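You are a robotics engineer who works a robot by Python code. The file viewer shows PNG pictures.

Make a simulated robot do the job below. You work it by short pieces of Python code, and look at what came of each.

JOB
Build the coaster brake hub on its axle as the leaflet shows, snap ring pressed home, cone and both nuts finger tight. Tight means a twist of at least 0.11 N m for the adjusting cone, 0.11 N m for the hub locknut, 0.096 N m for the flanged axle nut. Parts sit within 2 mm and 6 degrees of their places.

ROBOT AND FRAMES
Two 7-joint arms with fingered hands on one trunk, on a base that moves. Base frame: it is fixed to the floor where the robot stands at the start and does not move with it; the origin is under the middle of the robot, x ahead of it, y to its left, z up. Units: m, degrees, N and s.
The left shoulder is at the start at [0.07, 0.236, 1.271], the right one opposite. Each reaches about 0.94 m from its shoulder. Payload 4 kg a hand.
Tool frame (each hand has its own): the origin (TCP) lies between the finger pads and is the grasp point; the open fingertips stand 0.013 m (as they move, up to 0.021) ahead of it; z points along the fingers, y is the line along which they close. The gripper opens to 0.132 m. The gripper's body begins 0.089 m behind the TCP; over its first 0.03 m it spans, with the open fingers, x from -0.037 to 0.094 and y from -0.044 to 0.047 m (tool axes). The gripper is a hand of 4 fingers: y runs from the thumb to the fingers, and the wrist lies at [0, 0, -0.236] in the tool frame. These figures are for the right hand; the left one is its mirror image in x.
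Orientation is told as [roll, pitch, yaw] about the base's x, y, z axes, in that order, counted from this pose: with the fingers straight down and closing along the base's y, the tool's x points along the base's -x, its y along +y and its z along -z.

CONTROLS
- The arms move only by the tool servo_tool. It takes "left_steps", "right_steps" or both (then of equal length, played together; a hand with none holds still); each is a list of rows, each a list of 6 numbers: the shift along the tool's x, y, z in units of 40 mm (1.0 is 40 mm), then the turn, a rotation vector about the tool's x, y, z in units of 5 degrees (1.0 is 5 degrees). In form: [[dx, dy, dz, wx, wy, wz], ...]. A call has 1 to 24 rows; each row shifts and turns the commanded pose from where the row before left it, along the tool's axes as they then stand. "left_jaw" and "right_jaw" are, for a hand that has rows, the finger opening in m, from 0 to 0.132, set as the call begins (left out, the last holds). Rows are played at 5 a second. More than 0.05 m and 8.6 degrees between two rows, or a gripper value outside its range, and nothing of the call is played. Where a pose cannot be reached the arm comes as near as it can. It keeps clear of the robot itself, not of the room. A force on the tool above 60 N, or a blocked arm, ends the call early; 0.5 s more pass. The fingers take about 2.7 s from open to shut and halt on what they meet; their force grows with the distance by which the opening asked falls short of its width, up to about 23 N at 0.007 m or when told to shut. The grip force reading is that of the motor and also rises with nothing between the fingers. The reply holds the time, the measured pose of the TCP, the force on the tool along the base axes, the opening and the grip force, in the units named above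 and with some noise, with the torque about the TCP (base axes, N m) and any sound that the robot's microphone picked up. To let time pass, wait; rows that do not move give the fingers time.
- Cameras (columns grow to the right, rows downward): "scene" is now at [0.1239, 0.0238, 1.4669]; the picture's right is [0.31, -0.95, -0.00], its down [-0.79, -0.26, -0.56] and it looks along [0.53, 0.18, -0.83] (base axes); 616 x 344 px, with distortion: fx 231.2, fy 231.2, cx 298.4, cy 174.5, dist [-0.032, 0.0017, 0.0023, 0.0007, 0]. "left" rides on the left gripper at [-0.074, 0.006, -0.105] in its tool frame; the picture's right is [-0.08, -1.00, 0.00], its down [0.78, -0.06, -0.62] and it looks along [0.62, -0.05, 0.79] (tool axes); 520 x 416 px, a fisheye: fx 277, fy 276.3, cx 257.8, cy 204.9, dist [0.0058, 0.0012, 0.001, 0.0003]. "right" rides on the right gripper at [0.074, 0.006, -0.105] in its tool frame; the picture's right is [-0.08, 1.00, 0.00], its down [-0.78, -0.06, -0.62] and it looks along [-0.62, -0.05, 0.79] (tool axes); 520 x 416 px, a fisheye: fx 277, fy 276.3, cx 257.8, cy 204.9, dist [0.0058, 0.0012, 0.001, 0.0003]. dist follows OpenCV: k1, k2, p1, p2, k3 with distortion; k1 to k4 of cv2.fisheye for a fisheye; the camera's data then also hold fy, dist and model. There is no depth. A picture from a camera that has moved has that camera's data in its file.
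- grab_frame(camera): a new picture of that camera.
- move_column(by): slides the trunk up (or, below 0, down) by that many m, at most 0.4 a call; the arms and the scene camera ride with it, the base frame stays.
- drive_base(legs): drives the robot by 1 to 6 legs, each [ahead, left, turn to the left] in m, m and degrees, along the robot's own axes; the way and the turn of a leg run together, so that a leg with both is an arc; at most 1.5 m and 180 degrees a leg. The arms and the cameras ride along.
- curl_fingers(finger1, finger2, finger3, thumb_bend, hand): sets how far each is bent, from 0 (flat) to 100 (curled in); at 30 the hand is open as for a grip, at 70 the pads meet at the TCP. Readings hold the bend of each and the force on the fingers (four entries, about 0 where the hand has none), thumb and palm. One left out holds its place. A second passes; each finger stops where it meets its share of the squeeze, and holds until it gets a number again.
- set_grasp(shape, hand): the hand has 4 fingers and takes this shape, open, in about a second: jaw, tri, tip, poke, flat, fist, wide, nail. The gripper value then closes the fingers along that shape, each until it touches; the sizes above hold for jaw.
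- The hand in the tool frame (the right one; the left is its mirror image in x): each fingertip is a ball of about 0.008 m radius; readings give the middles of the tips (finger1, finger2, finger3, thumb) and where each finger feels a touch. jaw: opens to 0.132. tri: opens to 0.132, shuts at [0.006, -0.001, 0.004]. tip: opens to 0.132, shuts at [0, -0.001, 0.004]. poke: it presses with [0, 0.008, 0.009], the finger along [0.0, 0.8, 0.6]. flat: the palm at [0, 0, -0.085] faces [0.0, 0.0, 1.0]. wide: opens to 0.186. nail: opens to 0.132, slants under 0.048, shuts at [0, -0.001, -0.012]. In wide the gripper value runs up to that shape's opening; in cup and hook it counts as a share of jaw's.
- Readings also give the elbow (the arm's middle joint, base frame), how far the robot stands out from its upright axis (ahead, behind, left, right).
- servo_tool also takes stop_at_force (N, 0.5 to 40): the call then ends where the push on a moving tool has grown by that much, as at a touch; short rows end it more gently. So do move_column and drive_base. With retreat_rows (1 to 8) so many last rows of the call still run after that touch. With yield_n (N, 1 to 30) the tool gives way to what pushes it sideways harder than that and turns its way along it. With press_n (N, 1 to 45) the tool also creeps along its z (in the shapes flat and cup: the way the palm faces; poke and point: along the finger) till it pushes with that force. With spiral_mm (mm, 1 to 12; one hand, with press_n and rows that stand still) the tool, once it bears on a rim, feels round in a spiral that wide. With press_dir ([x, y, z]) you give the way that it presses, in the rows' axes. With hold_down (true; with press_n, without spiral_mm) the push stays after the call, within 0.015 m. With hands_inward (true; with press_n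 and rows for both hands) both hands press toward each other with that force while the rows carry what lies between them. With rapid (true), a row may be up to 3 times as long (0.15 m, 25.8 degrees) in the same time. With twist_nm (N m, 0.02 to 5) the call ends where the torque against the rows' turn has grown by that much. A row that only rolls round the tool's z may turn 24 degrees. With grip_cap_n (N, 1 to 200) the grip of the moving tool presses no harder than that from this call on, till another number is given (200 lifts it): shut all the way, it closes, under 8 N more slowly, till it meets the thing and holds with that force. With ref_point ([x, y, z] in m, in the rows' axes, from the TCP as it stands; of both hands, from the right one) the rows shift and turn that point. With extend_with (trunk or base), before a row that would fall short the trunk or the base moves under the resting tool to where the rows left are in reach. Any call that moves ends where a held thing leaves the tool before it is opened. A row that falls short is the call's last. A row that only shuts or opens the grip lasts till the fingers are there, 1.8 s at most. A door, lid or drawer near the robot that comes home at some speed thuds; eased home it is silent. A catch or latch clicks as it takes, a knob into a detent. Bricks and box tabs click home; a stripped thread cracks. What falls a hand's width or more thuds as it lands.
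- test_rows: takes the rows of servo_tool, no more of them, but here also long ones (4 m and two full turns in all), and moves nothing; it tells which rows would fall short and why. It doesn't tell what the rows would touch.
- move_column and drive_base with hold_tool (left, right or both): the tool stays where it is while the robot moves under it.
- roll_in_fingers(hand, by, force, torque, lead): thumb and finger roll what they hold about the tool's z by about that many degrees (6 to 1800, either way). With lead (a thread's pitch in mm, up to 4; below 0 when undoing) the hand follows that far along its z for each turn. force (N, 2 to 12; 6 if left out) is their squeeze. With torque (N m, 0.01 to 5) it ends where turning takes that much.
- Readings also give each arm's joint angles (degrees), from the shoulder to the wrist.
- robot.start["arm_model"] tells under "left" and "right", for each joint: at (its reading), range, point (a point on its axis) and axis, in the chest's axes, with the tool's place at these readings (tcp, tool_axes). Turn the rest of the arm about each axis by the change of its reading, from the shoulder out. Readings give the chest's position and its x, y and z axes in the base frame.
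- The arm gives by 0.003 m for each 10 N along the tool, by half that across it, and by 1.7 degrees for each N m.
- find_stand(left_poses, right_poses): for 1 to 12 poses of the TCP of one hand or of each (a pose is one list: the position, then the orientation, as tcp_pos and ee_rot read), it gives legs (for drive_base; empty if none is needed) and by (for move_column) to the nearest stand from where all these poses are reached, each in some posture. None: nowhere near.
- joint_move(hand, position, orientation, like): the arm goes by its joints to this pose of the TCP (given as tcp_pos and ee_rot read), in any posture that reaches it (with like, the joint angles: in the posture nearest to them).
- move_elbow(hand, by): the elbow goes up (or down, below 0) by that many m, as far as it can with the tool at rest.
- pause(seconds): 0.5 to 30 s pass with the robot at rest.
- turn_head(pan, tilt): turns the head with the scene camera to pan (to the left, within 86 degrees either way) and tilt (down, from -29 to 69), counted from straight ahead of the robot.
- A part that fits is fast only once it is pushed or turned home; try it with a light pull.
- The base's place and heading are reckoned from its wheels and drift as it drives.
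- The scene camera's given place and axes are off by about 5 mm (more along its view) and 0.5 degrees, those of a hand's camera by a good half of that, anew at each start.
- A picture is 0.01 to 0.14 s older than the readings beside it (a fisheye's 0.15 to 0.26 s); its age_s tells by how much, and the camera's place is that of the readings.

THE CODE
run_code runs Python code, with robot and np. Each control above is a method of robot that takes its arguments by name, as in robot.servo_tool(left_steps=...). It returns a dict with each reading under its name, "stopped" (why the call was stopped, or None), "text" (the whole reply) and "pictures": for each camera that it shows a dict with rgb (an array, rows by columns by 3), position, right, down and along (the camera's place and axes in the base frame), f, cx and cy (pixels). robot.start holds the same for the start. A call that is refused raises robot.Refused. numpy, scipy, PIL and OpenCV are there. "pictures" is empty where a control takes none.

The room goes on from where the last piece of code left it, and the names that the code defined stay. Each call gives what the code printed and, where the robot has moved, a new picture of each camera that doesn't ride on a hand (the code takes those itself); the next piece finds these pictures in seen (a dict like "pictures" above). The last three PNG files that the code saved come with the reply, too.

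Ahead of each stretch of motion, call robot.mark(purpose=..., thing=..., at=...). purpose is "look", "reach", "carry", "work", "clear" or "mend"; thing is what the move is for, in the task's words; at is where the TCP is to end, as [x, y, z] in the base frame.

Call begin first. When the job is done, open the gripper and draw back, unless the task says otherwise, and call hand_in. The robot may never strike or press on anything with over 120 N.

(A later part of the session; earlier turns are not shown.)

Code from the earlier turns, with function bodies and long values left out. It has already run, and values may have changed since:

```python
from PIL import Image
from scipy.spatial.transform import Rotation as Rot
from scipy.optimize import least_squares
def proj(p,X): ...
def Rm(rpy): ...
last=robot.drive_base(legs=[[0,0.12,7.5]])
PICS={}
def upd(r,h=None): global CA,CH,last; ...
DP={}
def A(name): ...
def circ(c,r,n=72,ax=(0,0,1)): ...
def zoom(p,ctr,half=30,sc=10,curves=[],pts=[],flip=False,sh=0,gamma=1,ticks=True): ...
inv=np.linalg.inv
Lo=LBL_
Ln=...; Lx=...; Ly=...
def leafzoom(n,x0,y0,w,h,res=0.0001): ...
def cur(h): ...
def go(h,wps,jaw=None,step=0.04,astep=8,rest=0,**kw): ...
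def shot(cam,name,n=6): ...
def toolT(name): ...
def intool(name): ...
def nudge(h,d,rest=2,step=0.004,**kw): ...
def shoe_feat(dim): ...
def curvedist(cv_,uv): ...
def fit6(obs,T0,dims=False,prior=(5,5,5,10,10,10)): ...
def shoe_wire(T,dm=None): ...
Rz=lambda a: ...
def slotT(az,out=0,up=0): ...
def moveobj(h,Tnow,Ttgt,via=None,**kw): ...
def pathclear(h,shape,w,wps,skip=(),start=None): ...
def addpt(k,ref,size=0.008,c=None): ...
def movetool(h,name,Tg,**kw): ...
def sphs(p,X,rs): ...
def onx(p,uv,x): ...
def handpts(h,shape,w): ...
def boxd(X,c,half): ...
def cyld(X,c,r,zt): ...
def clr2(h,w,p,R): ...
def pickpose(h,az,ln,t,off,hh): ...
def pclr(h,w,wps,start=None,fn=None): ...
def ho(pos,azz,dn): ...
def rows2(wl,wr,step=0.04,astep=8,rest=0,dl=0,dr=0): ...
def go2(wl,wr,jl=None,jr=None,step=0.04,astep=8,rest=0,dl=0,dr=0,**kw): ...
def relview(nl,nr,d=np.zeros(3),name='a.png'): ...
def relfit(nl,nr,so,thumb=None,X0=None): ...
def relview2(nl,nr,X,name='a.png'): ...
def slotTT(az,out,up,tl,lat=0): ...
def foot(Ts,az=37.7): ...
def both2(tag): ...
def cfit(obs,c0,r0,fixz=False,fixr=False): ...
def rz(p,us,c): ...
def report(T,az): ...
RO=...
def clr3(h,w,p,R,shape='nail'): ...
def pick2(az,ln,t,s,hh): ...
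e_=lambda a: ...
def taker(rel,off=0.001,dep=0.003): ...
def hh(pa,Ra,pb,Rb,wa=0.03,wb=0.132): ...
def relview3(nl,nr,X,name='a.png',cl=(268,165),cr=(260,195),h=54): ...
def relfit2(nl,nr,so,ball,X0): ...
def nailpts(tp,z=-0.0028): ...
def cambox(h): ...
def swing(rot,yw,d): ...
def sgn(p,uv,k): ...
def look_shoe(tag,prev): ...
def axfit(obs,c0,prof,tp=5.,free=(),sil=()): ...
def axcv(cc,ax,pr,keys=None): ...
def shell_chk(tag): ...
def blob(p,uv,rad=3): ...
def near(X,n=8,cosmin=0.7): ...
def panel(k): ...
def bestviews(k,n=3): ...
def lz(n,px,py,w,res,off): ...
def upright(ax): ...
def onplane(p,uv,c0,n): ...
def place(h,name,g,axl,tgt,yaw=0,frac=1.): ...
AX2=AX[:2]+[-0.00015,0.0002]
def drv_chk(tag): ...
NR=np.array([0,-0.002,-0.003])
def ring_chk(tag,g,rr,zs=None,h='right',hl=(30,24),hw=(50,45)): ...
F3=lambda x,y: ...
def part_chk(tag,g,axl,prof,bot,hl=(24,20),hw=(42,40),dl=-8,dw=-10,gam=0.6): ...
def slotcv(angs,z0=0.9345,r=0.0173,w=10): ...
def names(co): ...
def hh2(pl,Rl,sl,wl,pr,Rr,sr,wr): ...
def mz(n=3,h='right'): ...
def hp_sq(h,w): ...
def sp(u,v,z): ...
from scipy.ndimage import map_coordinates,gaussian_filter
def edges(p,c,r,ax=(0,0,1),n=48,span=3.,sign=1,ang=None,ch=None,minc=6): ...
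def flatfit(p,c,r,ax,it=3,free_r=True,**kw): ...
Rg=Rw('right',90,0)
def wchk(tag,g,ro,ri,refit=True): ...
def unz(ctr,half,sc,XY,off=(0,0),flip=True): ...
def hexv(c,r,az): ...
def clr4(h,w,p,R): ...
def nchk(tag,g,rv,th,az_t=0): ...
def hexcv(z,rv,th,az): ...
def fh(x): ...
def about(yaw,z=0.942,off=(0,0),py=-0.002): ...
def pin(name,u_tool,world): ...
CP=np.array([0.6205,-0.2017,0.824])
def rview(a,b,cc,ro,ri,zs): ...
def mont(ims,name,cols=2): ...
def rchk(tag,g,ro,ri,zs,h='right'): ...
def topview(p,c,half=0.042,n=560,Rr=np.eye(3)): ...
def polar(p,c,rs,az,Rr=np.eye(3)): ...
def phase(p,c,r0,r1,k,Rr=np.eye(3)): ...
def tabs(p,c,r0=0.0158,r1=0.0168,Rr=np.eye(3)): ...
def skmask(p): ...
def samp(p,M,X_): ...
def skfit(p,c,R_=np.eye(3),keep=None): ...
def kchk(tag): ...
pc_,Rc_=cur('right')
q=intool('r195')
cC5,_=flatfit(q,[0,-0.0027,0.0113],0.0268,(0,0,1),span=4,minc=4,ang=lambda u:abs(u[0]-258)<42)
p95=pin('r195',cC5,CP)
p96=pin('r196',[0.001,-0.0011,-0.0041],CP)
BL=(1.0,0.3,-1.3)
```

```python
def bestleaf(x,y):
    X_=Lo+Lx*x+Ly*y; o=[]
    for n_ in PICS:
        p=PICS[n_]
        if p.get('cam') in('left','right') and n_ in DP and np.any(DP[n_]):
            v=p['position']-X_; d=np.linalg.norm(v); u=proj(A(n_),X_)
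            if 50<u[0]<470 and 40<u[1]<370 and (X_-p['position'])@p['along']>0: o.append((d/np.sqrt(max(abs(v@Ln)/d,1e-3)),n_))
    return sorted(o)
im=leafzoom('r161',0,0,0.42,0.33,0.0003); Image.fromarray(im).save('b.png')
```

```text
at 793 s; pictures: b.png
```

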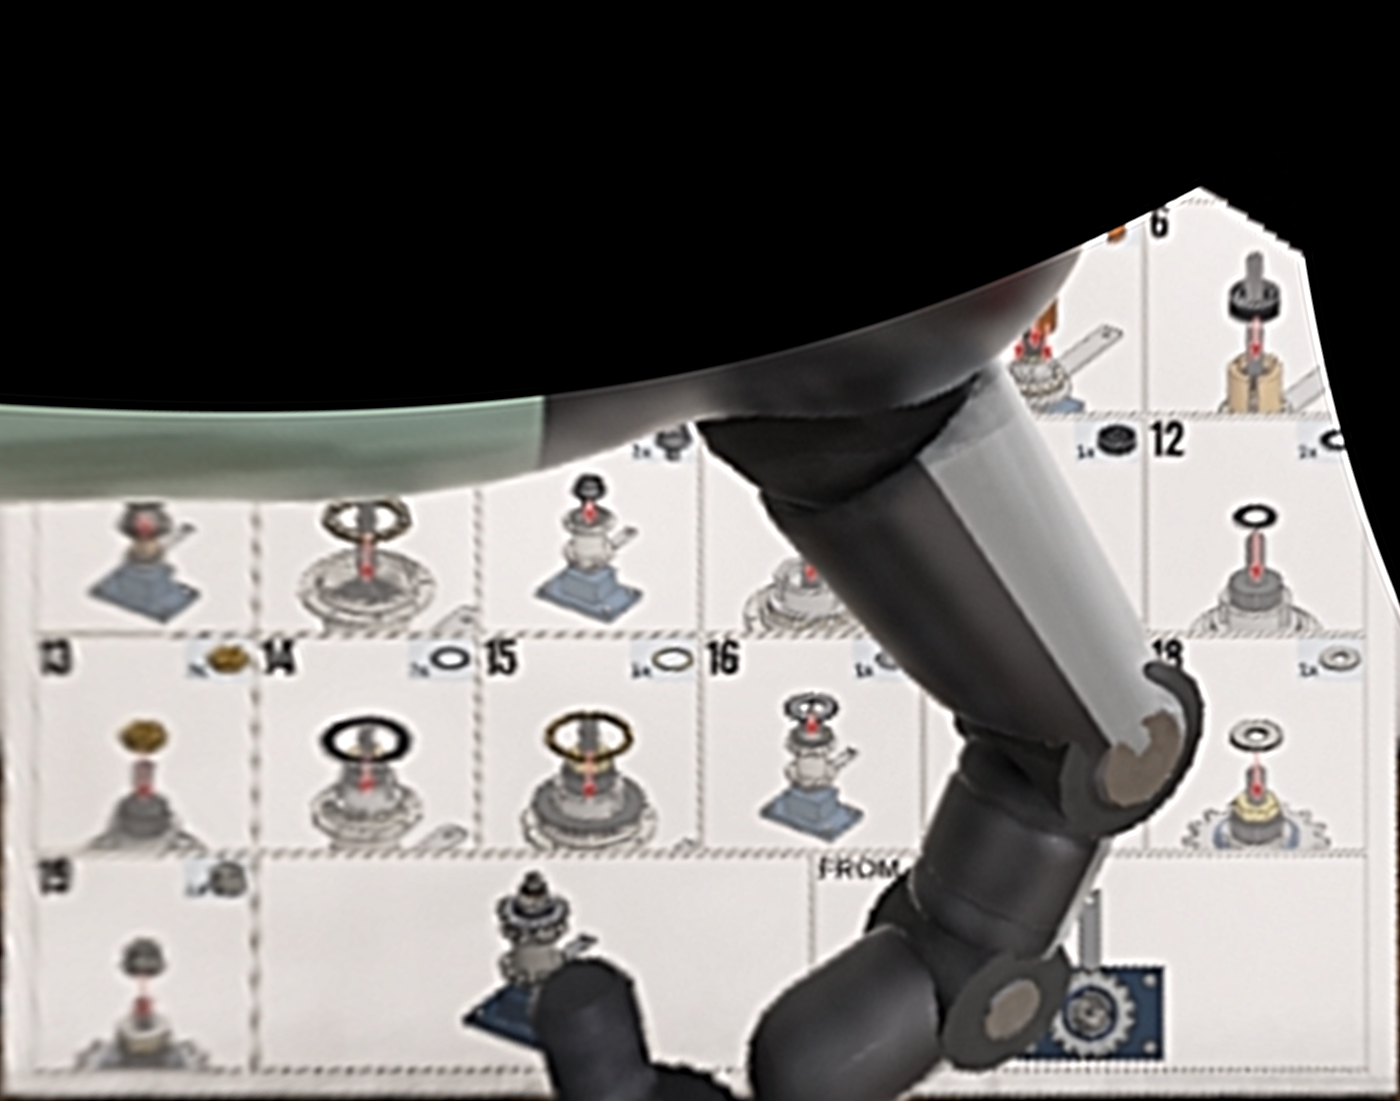

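```python
SN=np.array([0.6094,-0.1222,0.8243]); pSN=SN+[0,0,0.013]-Rg@NR
RO.pop('sprocket'); RO.pop('cap'); RO.update(pegSk=(0.585,0.066,0.028,0.831),pegC=(0.6205,-0.2017,0.0255,0.827))
o=clr3('right',0.046,SN-Rg@NR-[0,0,0.001],Rg); o.pop('snap'); o.pop('mat'); print({k:v for k,v in o.items() if v<25})
pc_,Rc_=cur('right')
robot.mark(purpose='clear',thing='sprocket',at=[0.545,0.10,0.955])
r=upd(robot.servo_tool(right_steps=[[0.]*6]*3,right_jaw=0.084),'right')
go('right',[(pc_+[0,0,0.02],Rc_,0.01),(pc_+[0.004,-0.035,0.024],Rg,0.02),(np.array([0.545,0.10,0.955]),Rg)])
r=upd(robot.set_grasp(shape='nail',hand='right'),'right')
robot.mark(purpose='reach',thing='snap ring',at=[float(v) for v in pSN-[0,0,0.0145]])
go('right',[(np.array([0.585,-0.04,0.905]),Rg),(pSN+[-0.002,0.008,0.022],Rg,0.03),(pSN,Rg,0.011)],jaw=0.045,rest=2)
a,b=both2('217'); q=intool('r217'); print(last['right_fingertips'])
for zt in (0.009,0.010,0.011): flatfit(q,[0,-0.002,zt],0.0207,(0,0,1),span=4,minc=6,ch=BL,sign=1)
cv_=[circ(np.r_[AX2,0.929],0.0353),circ(np.r_[AX2,0.9345],0.017)]
mont([zoom(q,(258,185),(100,60),8,flip=True,sh=.4),zoom(a,proj(a,np.r_[AX2,0.93]),(50,24),16,cv_,flip=True,sh=.6,gamma=.8)],'a.png',cols=1)
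```

```text
{'pegE': -1.7, 'pegK': -8.6}
t=795.1 right pos=[0.5191, 0.1916, 0.9314] rot=[0.0, 0.1, 96.9] F=[-0.4, 0.3, -0.3] M=[0.02, 0.0, 0.01] open=0.0845 grip=0.1 ff=[0.0, 0.0, 0.0, 0.0, 0.0, 0.0] || right joints allow a turn about the tool's z of: [180.0, -180.0]
t=797.1 right pos=[0.5443, 0.0997, 0.9546] rot=[0.0, 0.1, 97.5] F=[0.0, 0.3, -0.3] M=[-0.01, -0.03, 0.01] open=0.0845 grip=0.1 ff=[0.0, 0.0, 0.0, 0.1, 0.1, 0.1] || right joints allow a turn about the tool's z of: [190.0, -170.0]
   read-cmd [-0.7 -0.3 -0.4 -0.1 -0.  -0.2]
t=798.0 right pos=[0.5444, 0.0995, 0.9545] rot=[0.0, 0.1, 97.5] F=[0.6, 0.0, -0.4] M=[-0.04, 0.0, 0.02] open=0.131 grip=0.0 ff=[0.0, 0.1, 0.1, 0.1, 0.0, 0.1] 
t=801.6 right pos=[0.6088, -0.1212, 0.8342] rot=[-0.3, -0.1, 98.0] F=[-0.7, -0.3, 0.5] M=[-0.01, 0.0, 0.0] open=0.0427 grip=0.1 ff=[0.0, 0.0, 0.0, 0.0, 0.1, 0.0] || right joints allow a turn about the tool's z of: [230.0, -130.0]
   read-cmd [ 1.4  1.3 -0.1  0.1 -0.3  0.3]
l217 32 [ 0.64 -0.73 -0.69 -0.05 -0.   -0.08] +- [0.16 0.12 0.16 0.03 0.04 0.04] med 0.20
r217 5 [ 0.06 -0.04 -0.38 -0.02 -0.07  0.08] +- [0.58 0.82 0.61 0.13 0.17 0.13] med 0.17
[[0.0227, 0.1015, -0.0117], [-0.0002, 0.0295, -0.0106], [-0.0228, 0.0999, -0.0091], [0.0001, -0.0326, -0.0132]]
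flatfit [ 1.71 -1.67  9.  ] r 20.29 48 rms 0.14
flatfit [ 1.09 -1.72 10.  ] r 20.48 48 rms 0.14
flatfit [ 0.46 -1.76 11.  ] r 20.67 48 rms 0.14
at 802 s; pictures: scene, a.png
```

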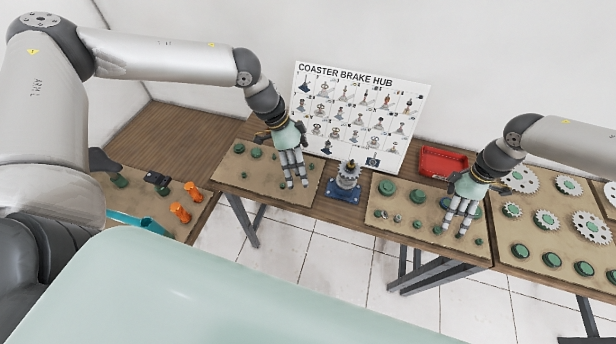

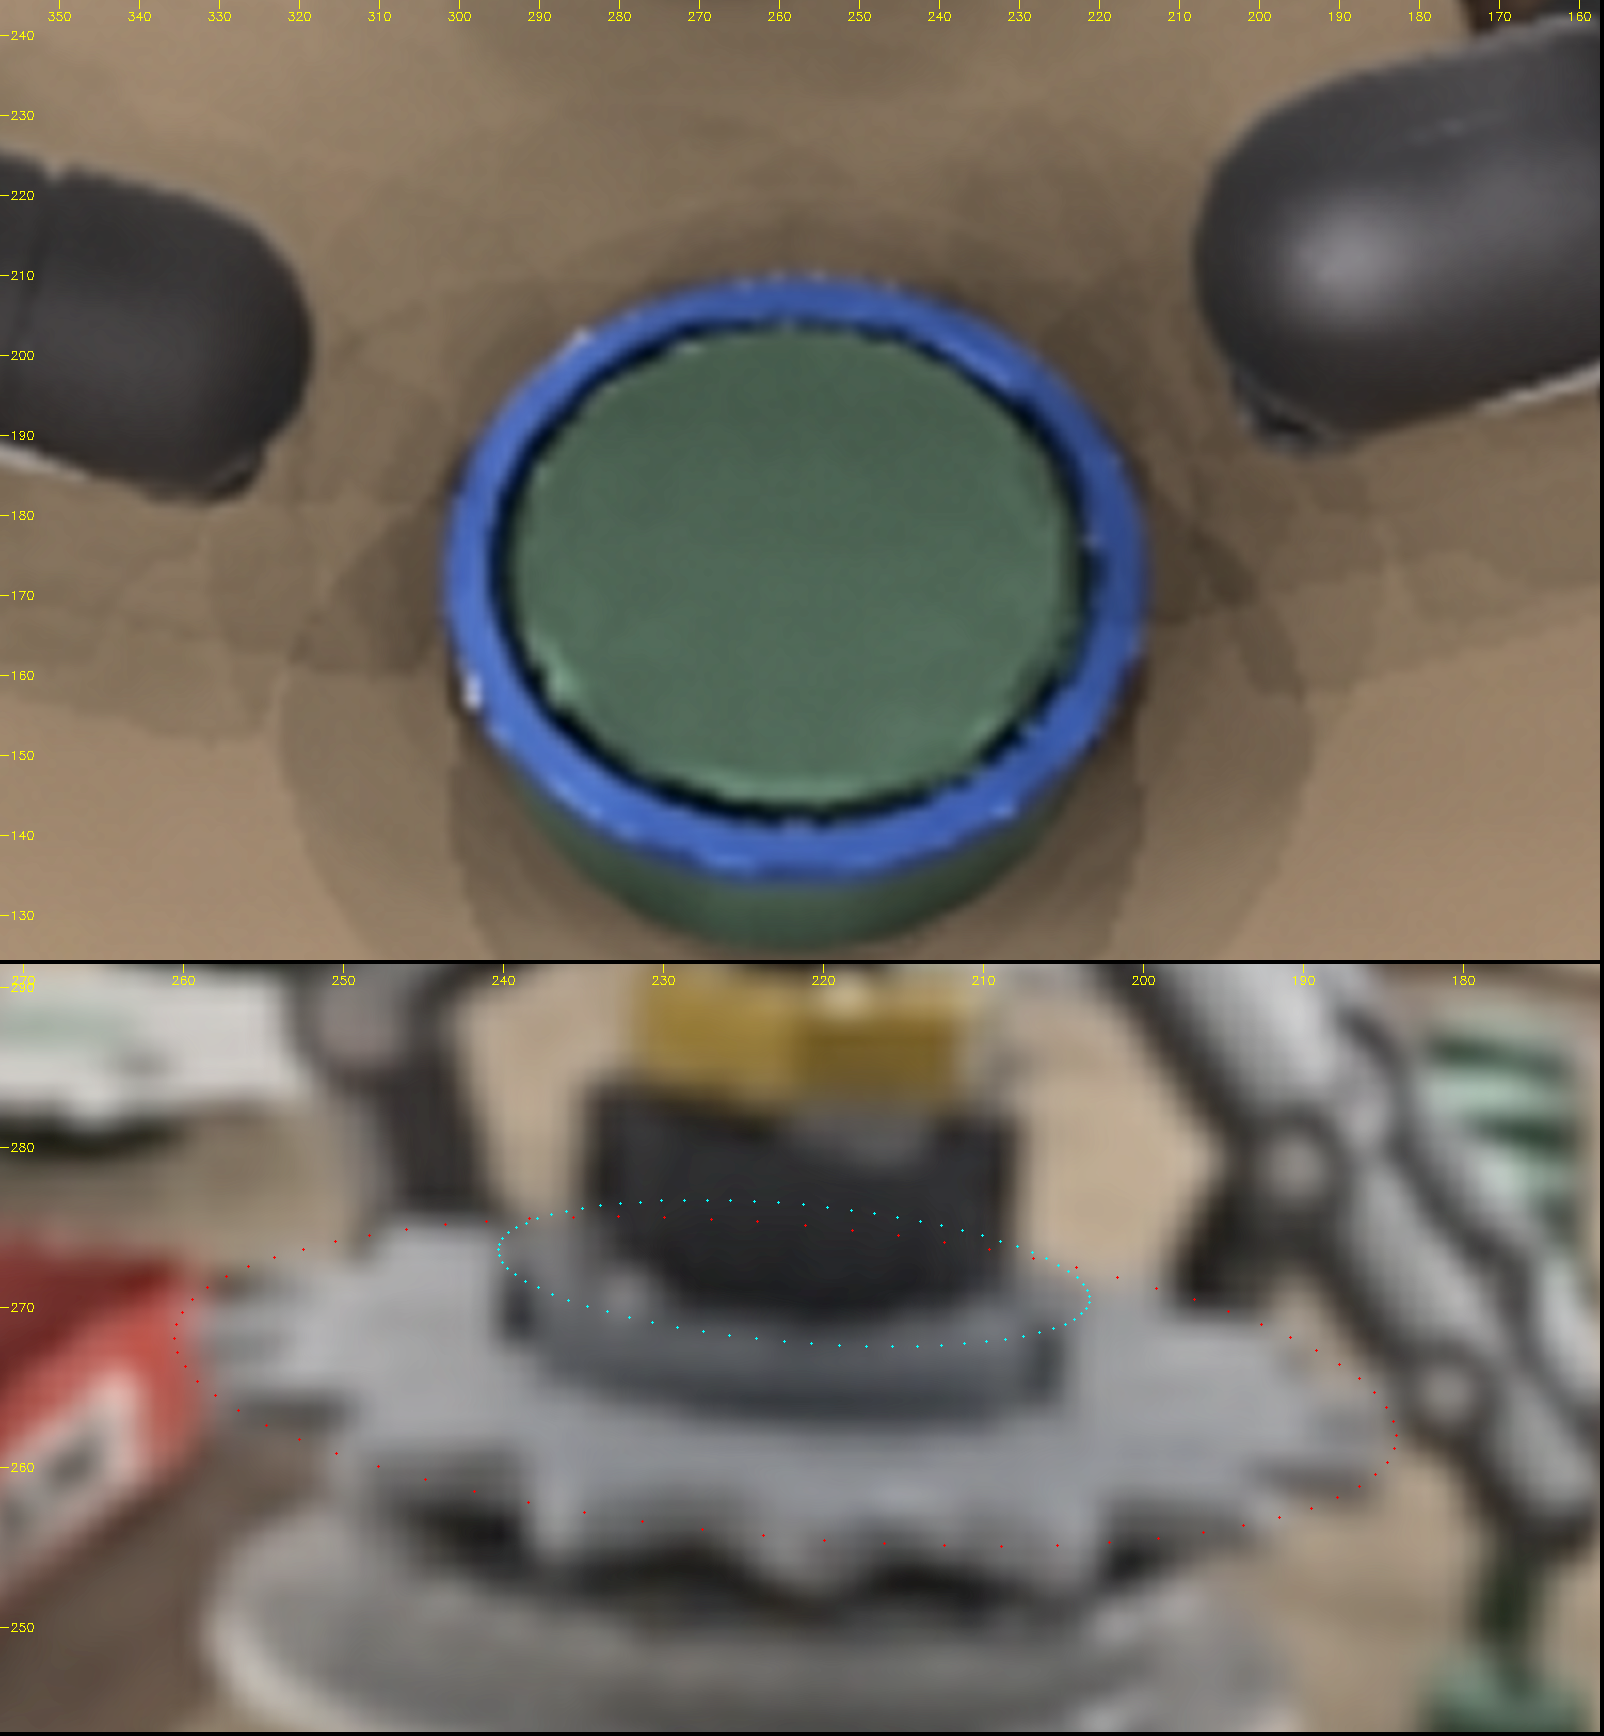

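```python
R81=Rm([0,0,81]); pc_,Rc_=cur('right'); ring_w=pc_+Rc_@np.array([0.0006,-0.0017,0.0105])
tgt=ring_w-R81@np.array([0,-0.0015,-0.0045])
for s_ in (0,0.5,1):
    o=clr3('right',0.043,pc_*(1-s_)+tgt*s_,R81); o.pop('snap'); o.pop('mat'); print({k:v for k,v in o.items() if v<20})
r=go('right',[(np.r_[tgt[:2],pc_[2]-0.002],R81,0.004),(tgt,R81,0.003)],rest=2,stop_at_force=2)
shot('right','r218'); q=intool('r218'); print(last['right_fingertips'])
for zt in (-0.0055,-0.0045,-0.0035): flatfit(q,[0,-0.002,zt],0.0205,(0,0,1),span=4,minc=6,ch=BL,sign=1,ang=lambda u:abs(u[0]-258)<44)
mont([zoom(q,(258,195),(90,55),10,flip=True,sh=.4)],'a.png',cols=1)
```

```text
{'pegE': 15.6}
{'pegE': 9.5, 'pegK': 19.6}
{'sret': 18.9, 'pegE': 5.0, 'pegK': 18.0}
t=803.8 right pos=[0.6108, -0.1209, 0.8189] rot=[-0.1, -0.1, 81.1] F=[-0.2, 0.1, -0.8] M=[-0.01, 0.02, -0.02] open=0.0427 grip=0.0 ff=[0.0, 0.0, 0.0, 0.0, 0.1, 0.0] || right joints allow a turn about the tool's z of: [220.0, -150.0]
   read-cmd [ 3.1  1.7 -0.4  0.1 -0.1  0.1]
[[0.0227, 0.1015, -0.0117], [-0.0002, 0.0295, -0.0106], [-0.0227, 0.0987, -0.0086], [0.0001, -0.0326, -0.0132]]
flatfit [ 1.02 -1.83 -5.5 ] r 20.73 34 rms 0.19
flatfit [ 0.29 -1.88 -4.5 ] r 20.95 34 rms 0.19
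flatfit [-0.44 -1.94 -3.5 ] r 21.17 34 rms 0.19
at 804 s; pictures: scene, a.png
```

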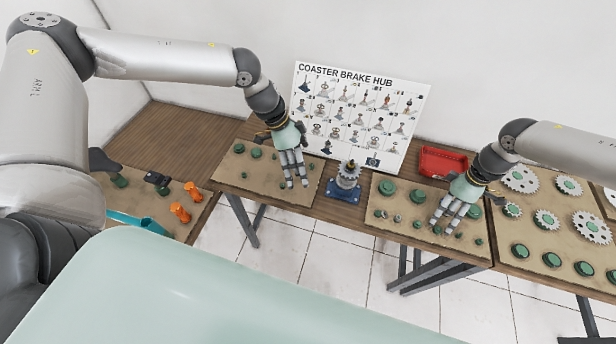

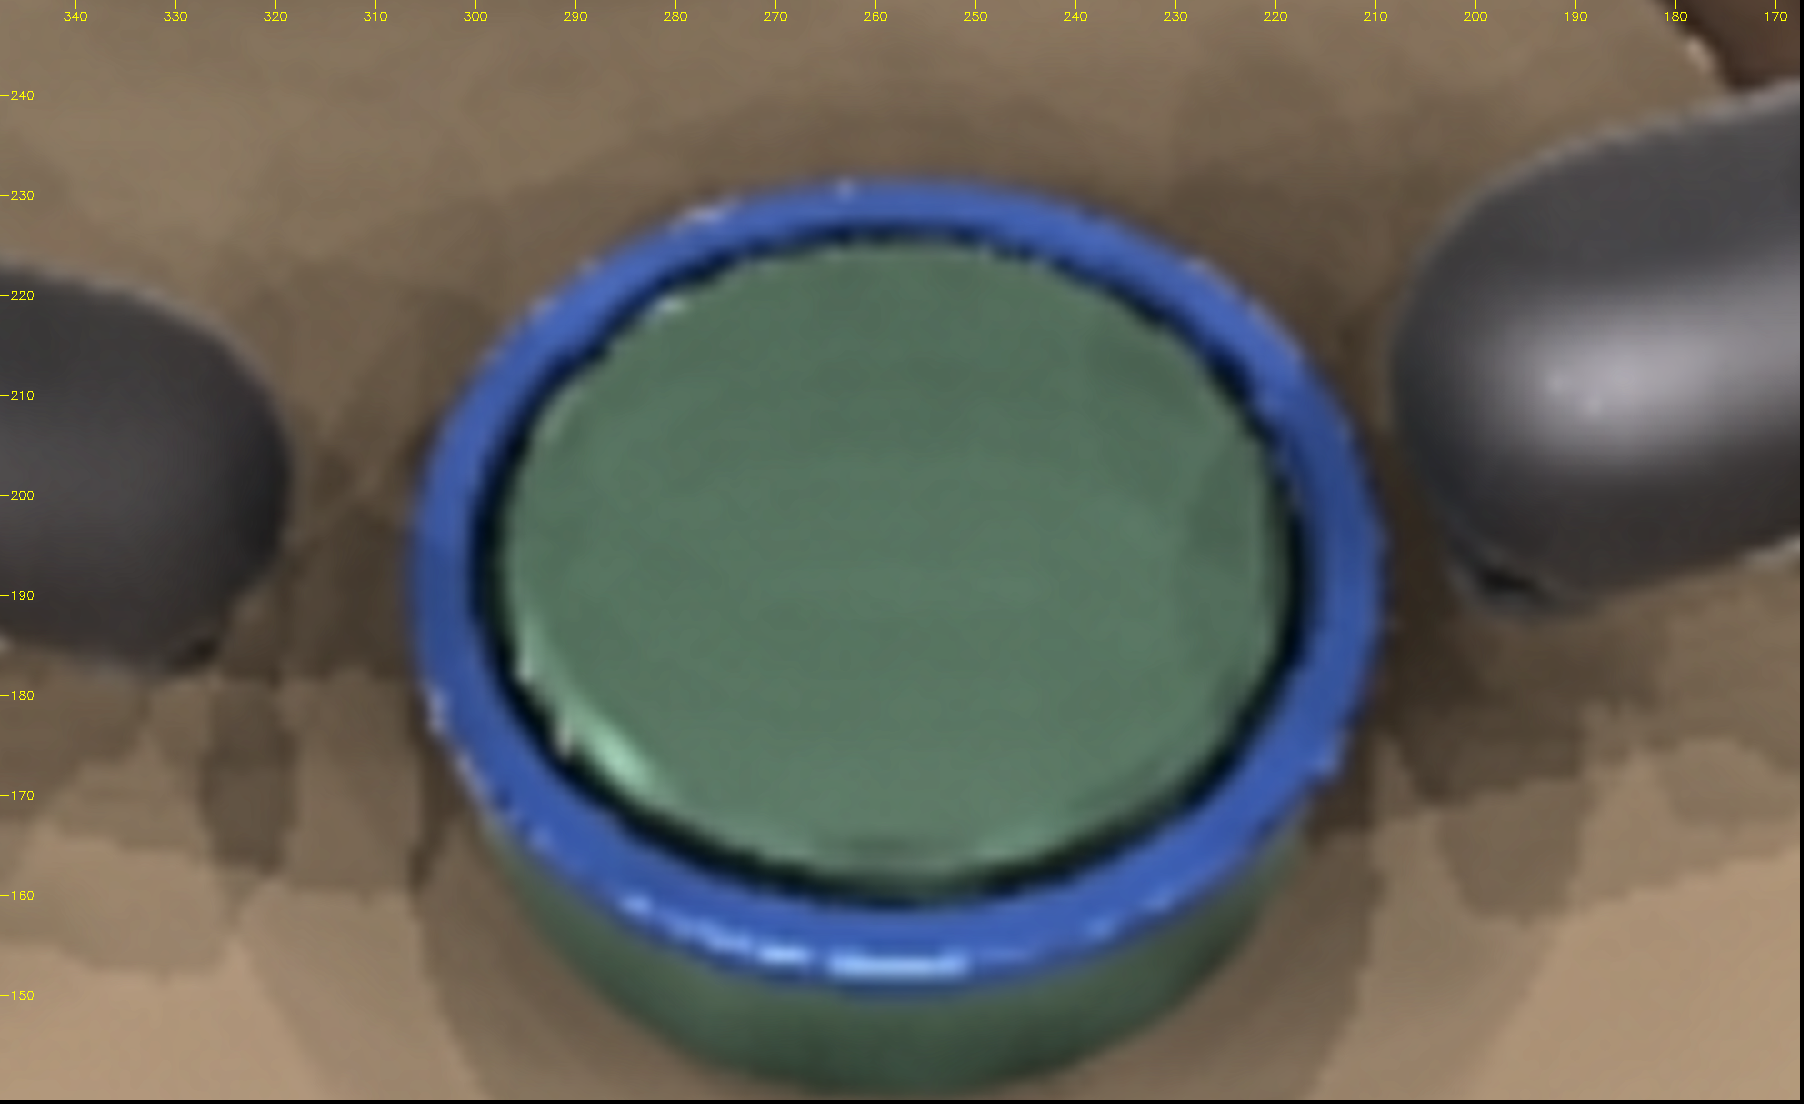

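```python
pc_,Rc_=cur('right'); r=go('right',[(pc_+[0,0,0.0009],Rc_,0.003)],rest=5,jaw=0.0,grip_cap_n=5)
shot('right','r219'); print(last['right_fingertips'])
ok=0.028<r['right_opening']<0.04 and r['right_finger forces'][1]>2 and r['right_finger forces'][4]>2
if ok:
    robot.mark(purpose='carry',thing='snap ring',at=[0.521,0.193,0.93])
    pc_,Rc_=cur('right'); r=go('right',[(pc_+[0,0,0.008],Rc_,0.002),(pc_+[0,0,0.024],Rc_,0.008)],rest=1)
    shot('right','r220'); print(last['right_fingertips']); q=intool('r220')
    for zt in (-0.005,-0.004,-0.003): flatfit(q,[0,-0.002,zt],0.0205,(0,0,1),span=4,minc=6,ch=BL,sign=1,ang=lambda u:abs(u[0]-258)<40)
mont([zoom(PICS[n_],(258,192),(70,48),9,flip=True,sh=.5,gamma=.8) for n_ in ('r219','r220') if n_ in PICS],'a.png',cols=1)
```

```text
t=806.1 right pos=[0.6109, -0.121, 0.8192] rot=[-0.1, -0.1, 81.1] F=[-0.4, 0.0, 0.7] M=[0.01, -0.04, -0.01] open=0.0327 grip=5.8 ff=[0.0, 4.4, 0.1, 0.1, 4.4, 0.1] || right joints allow a turn about the tool's z of: [210.0, -150.0]
   read-cmd [ 3.2  1.6 -1.   0.1 -0.1  0.1]
[[0.0236, 0.0832, 0.0012], [-0.0002, 0.0225, -0.0111], [-0.0225, 0.0831, 0.002], [-0.0001, -0.028, -0.0125]]
t=807.7 right pos=[0.6091, -0.1225, 0.8433] rot=[-0.1, -0.1, 81.1] F=[-0.1, 0.7, -0.3] M=[0.03, -0.02, 0.01] open=0.0325 grip=4.8 ff=[0.1, 4.2, 0.0, 0.0, 4.1, 0.0] || right joints allow a turn about the tool's z of: [210.0, -150.0]
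   read-cmd [ 1.4  0.1 -0.9  0.1 -0.1  0.1]
[[0.0232, 0.0821, 0.0023], [-0.0002, 0.0225, -0.0111], [-0.0228, 0.0819, 0.0021], [-0.0001, -0.028, -0.0125]]
flatfit [ 1.2  -0.88 -5.  ] r 20.64 29 rms 0.20
flatfit [ 0.48 -0.93 -4.  ] r 20.86 29 rms 0.20
flatfit [-0.25 -0.96 -3.  ] r 21.08 29 rms 0.20
at 808 s; pictures: scene, a.png
```

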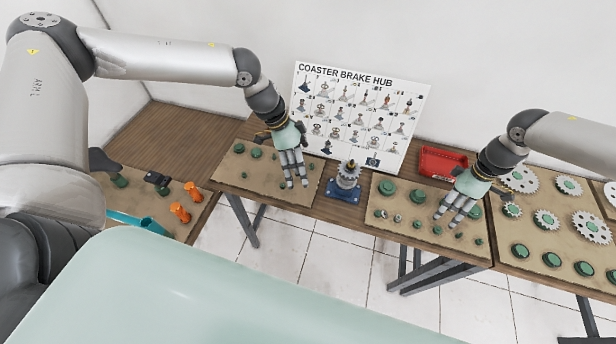

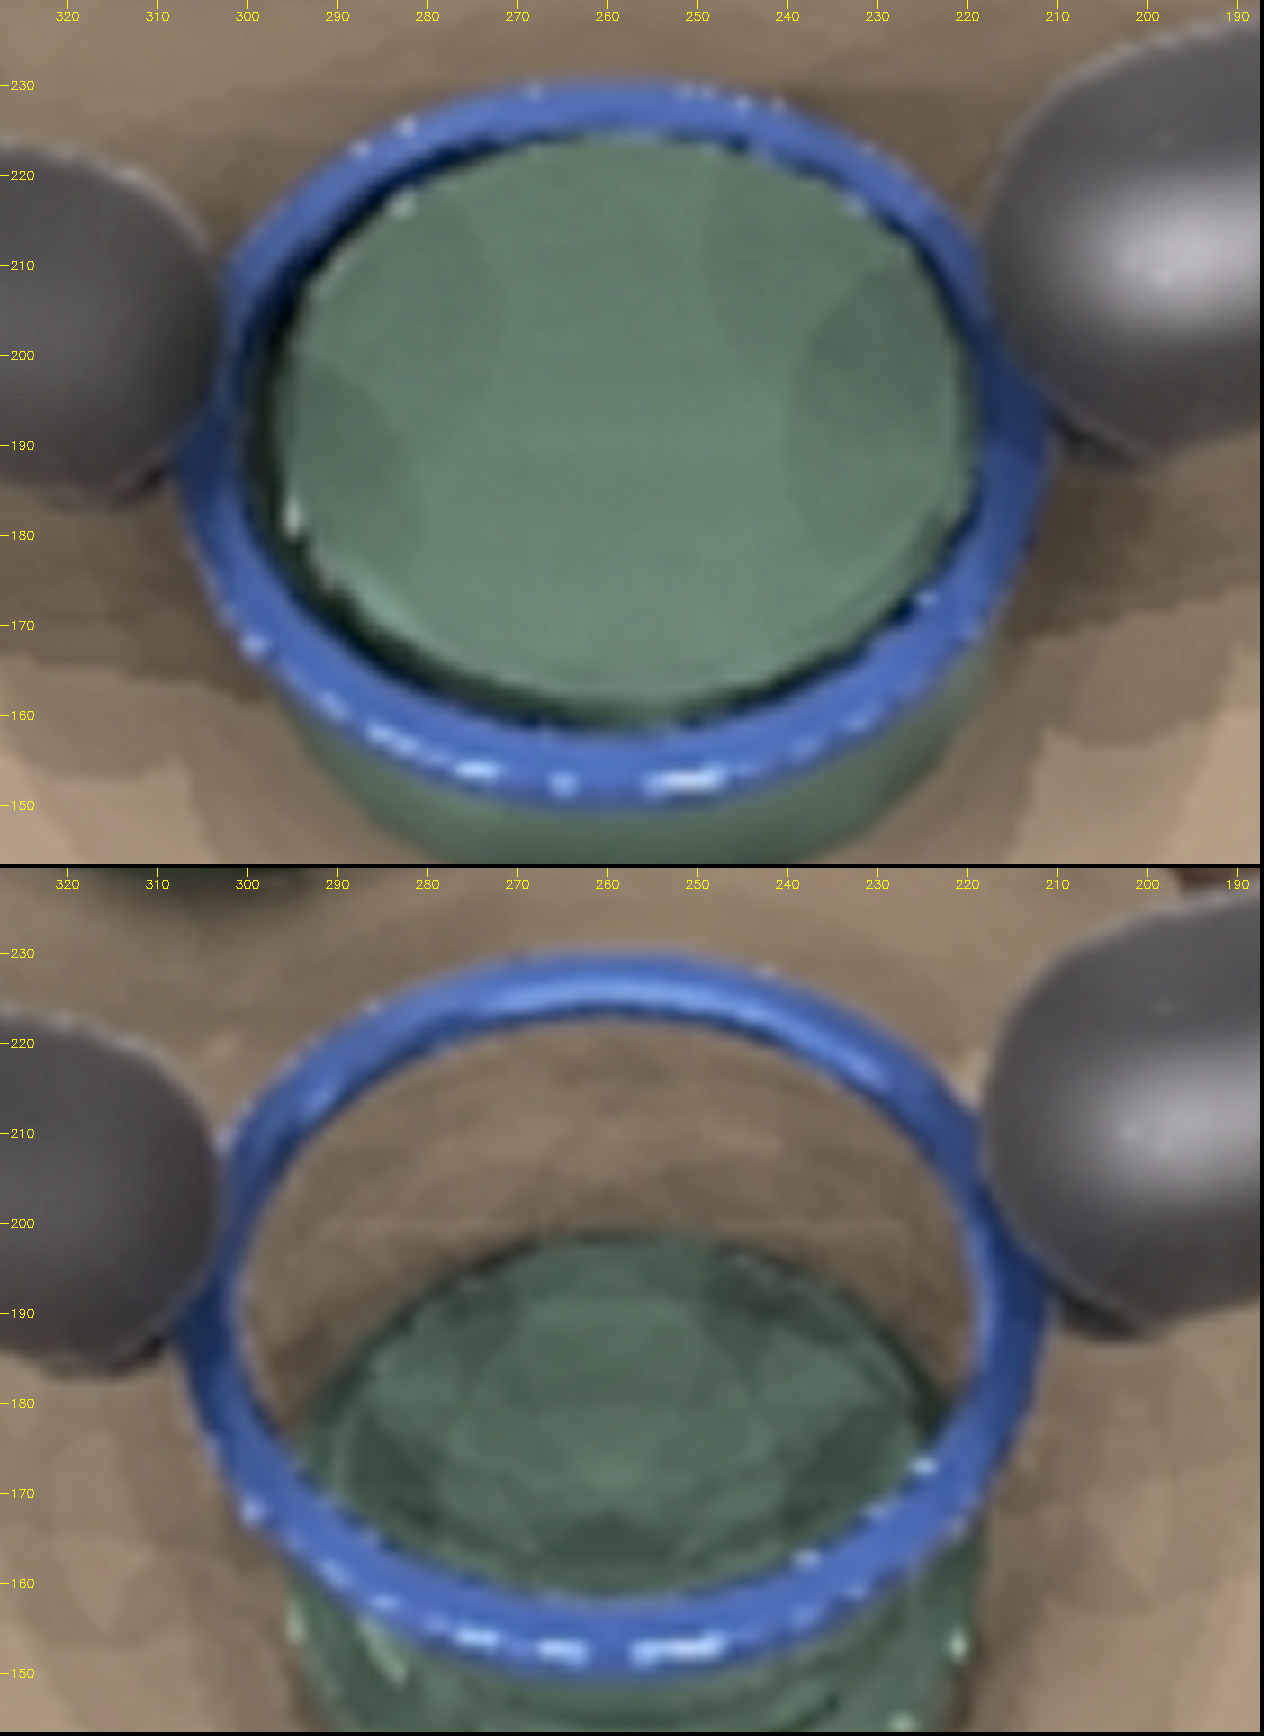

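```python
gR=np.array([0.0009,-0.0009,-0.0046])
pT=np.r_[AX2,0.9405]-Rg@gR
wps=[(np.array([0.60,-0.08,0.89]),Rm([0,0,86])),(np.array([0.533,0.115,0.98]),Rg),(pT+[0,-0.003,0.041],Rg,0.03),(pT+[0,-0.001,0.03],Rg,0.012),(pT+[0,-0.001,0],Rg,0.008)]
go('right',wps,rest=2)
a,b,cc=rchk('221',gR,0.0205,0.0175,[(0.017,0.9345),(0.01255,0.9435)])
```

```text
t=812.0 right pos=[0.5229, 0.1923, 0.9359] rot=[-0.1, -0.2, 97.8] F=[0.1, -0.1, -0.2] M=[-0.01, 0.04, 0.01] open=0.0323 grip=5.2 ff=[0.0, 4.3, 0.1, 0.0, 4.1, 0.0] || right joints allow a turn about the tool's z of: [180.0, -180.0]
   read-cmd [ 1.8 -0.6  0.   0.2 -0.1  0.1]
l221 31 [ 0.84 -0.39 -0.92 -0.11  0.01 -0.08] +- [0.17 0.13 0.17 0.03 0.04 0.04] med 0.21
r221 21 [ 0.9   1.82  0.87 -0.03  0.13  0.13] +- [0.12 0.15 0.18 0.05 0.06 0.04] med 0.10
ring-AX2 [1.58 0.48] 0.9414 bias [1.6 1.5 0.9]
at 812 s; pictures: scene, a.png
```

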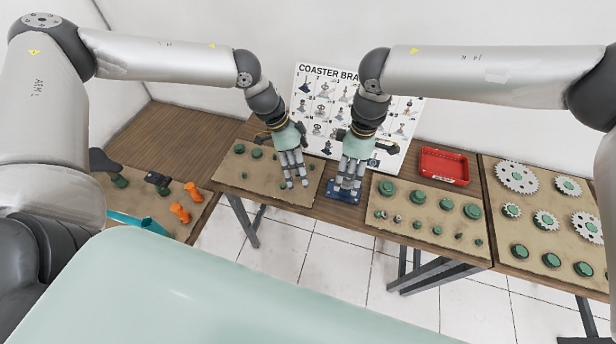

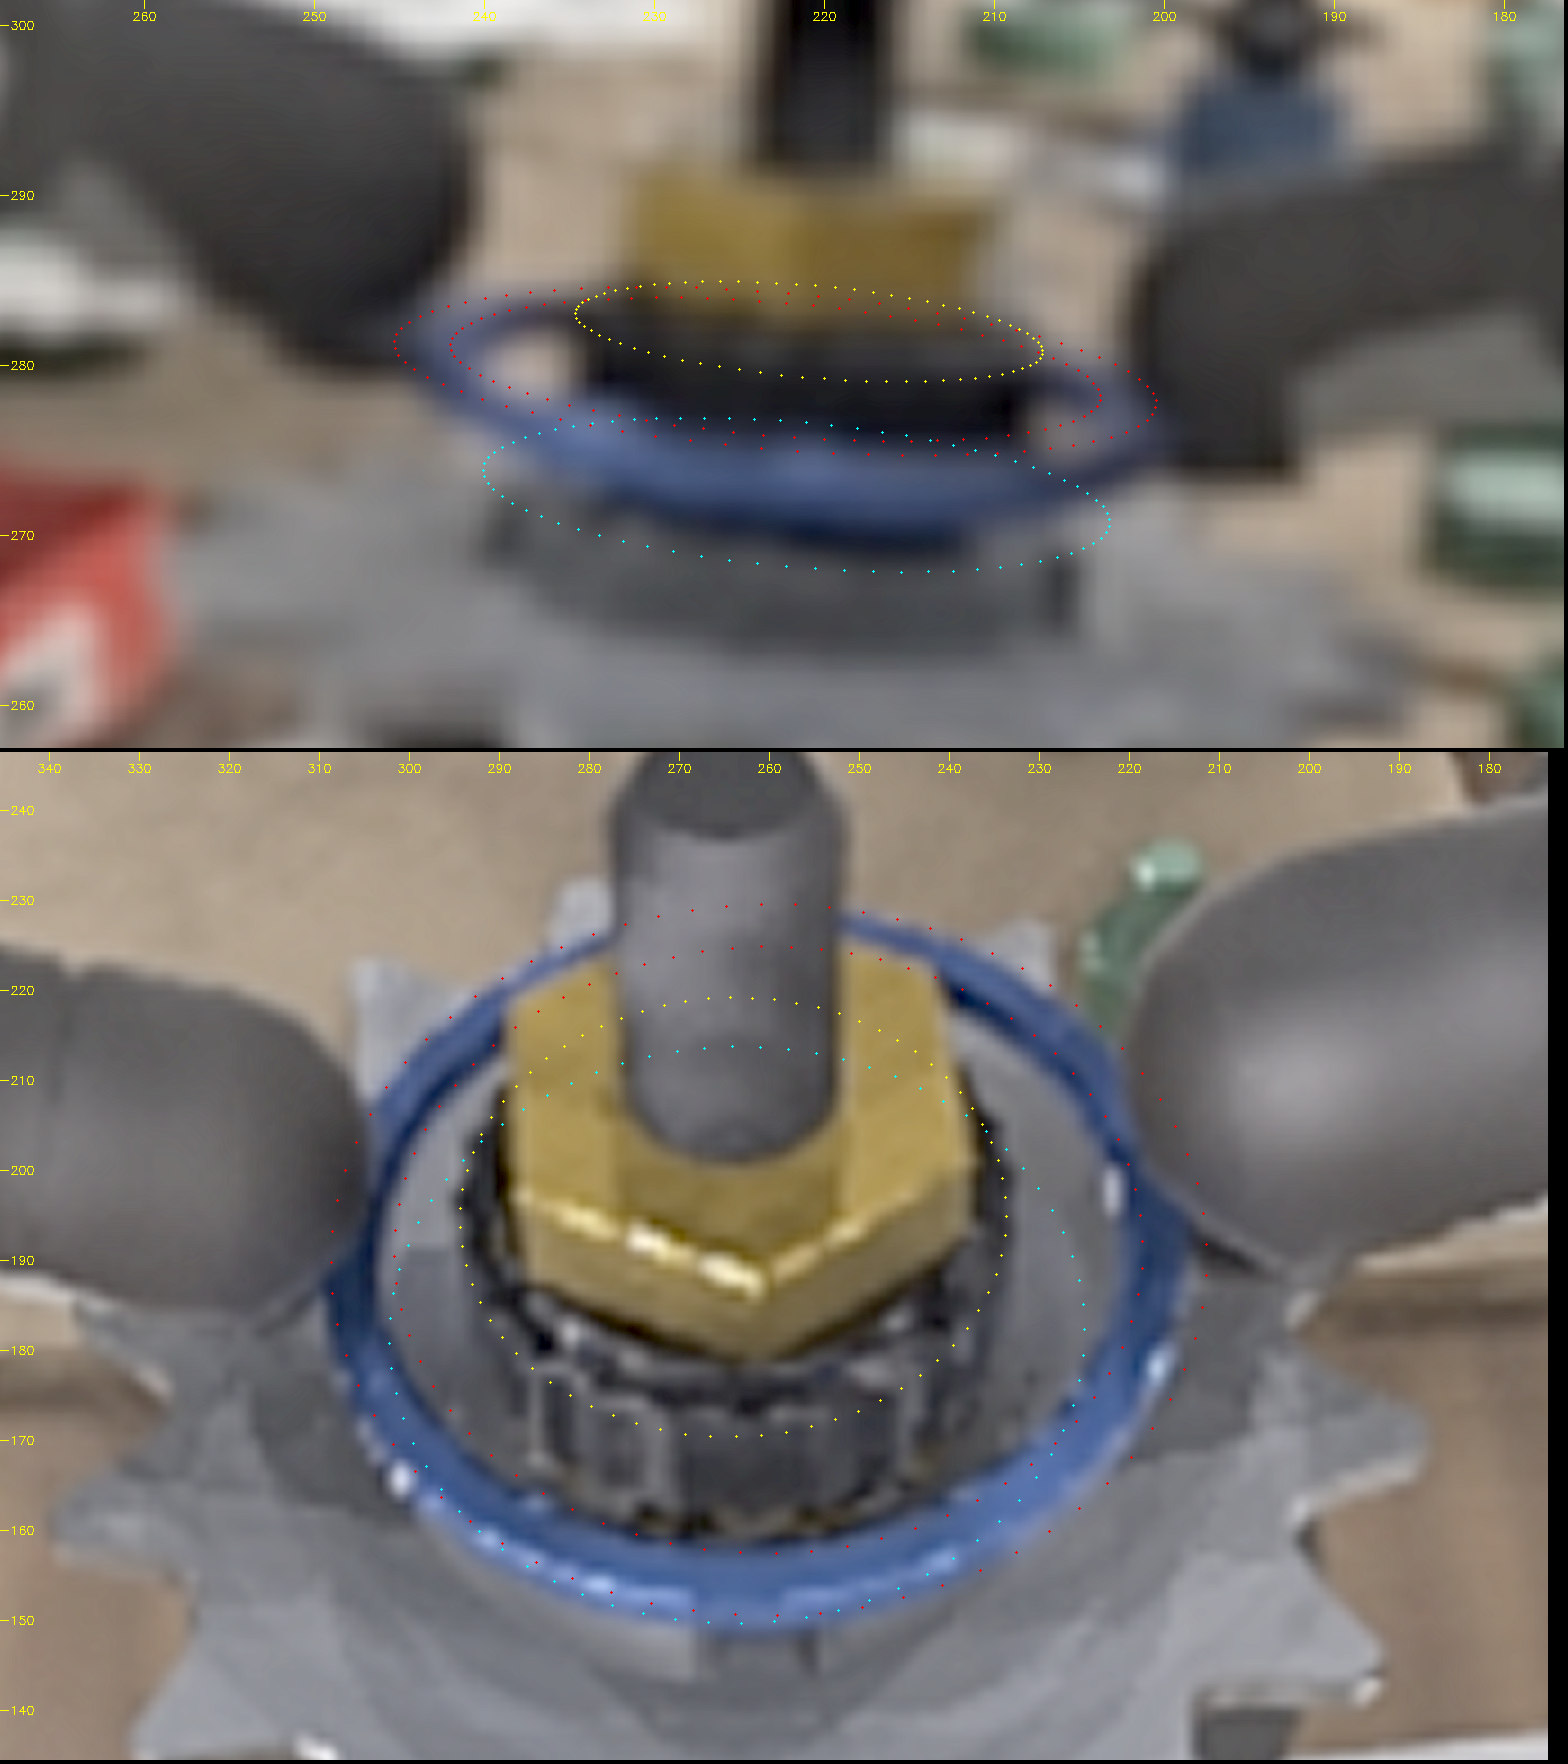

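```python
def ringfit(ps,c,Rr=0.019,tp=6.,mask=None,thr=(14,20)):
    obs=[]
    for p,th in zip(ps,thr):
        im=p['rgb'].astype(float); s=im[...,2]-0.75*im[...,0]-0.25*im[...,1]; s=s/(im.mean(2)+40)*120
        U=proj(p,circ(c,Rr,180)); Tn=np.roll(U,-1,0)-np.roll(U,1,0); pts=[]; wpx=0.0015*277/np.linalg.norm(p['position']-c)
        for u,t_ in list(zip(U,Tn))[::3]:
            d=np.array([t_[1],-t_[0]]); d/=np.linalg.norm(d); ss=np.arange(-wpx*1.3-2.5,wpx*1.3+2.5,.2)
            v=map_coordinates(s,[u[1]+ss*d[1],u[0]+ss*d[0]],order=1); pk=v.max()
            if pk<th+8: continue
            m=v>max(th,pk*.5); 
            if m[0] or m[-1] or m.sum()*.2<wpx*1.55: continue
            pts.append(u+d*ss[m].mean())
        obs.append(np.array(pts))
    def mk(x): return c+x[:3]/1000,Rot.from_rotvec(np.radians([x[3],x[4],0])).as_matrix()[:,2],Rr+x[5]/1000
    def fn(x):
        cc,ax,r_=mk(x); o=[]
        for p,us in zip(ps,obs):
            cv=proj(p,circ(cc,r_,240,ax)); cv=np.r_[cv,cv[:1]]; o+=[curvedist(cv,u)/.4 for u in us]
        return np.r_[o,x[3:5]/tp,x[5]/0.5]
    s=least_squares(fn,np.zeros(6),loss='soft_l1'); cc,ax,r_=mk(s.x)
    print('ringfit off',((cc[:2]-AX2)*1000).round(2),'z',cc[2].round(4),'tilt',np.degrees(ax[:2]).round(1),'R',round(r_*1000,2),[len(o) for o in obs],'rms',(s.fun[:-3].std()*.4).round(2))
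    return cc,ax,r_,obs
cR,axR,rR,ob_=ringfit([a,b],cc+[-0.0006,0,-0.0005])
Tt=toolT('r221'); gR=(inv(Tt)@np.r_[cR,1])[:3]; aR=Tt[:3,:3].T@axR; print(gR.round(4),aR.round(3))
def rv2(a,b,cR,axR,rR,ob_):
    cv_=[circ(cR,rR,72,axR),circ(np.r_[AX2,0.9345],0.017),circ(np.r_[AX2,0.929],0.0353)]
    mont([zoom(a,proj(a,cR),(40,20),19,cv_+[ob_[0]],flip=True,sh=0.7,gamma=.7),zoom(b,proj(b,cR)+[0,-1],(70,48),11,cv_+[ob_[1]],flip=True,sh=0.7,gamma=.7)],'a.png',cols=1)
rv2(a,b,cR,axR,rR,ob_)
```

```text
ringfit off [0.63 1.15] z 0.9397 tilt [-1.4 -0.7] R 18.98 [25, 39] rms 0.38
[ 0.0001 -0.0001 -0.0029] [ 0.007  0.027 -1.   ]
at 812 s; pictures: a.png
```

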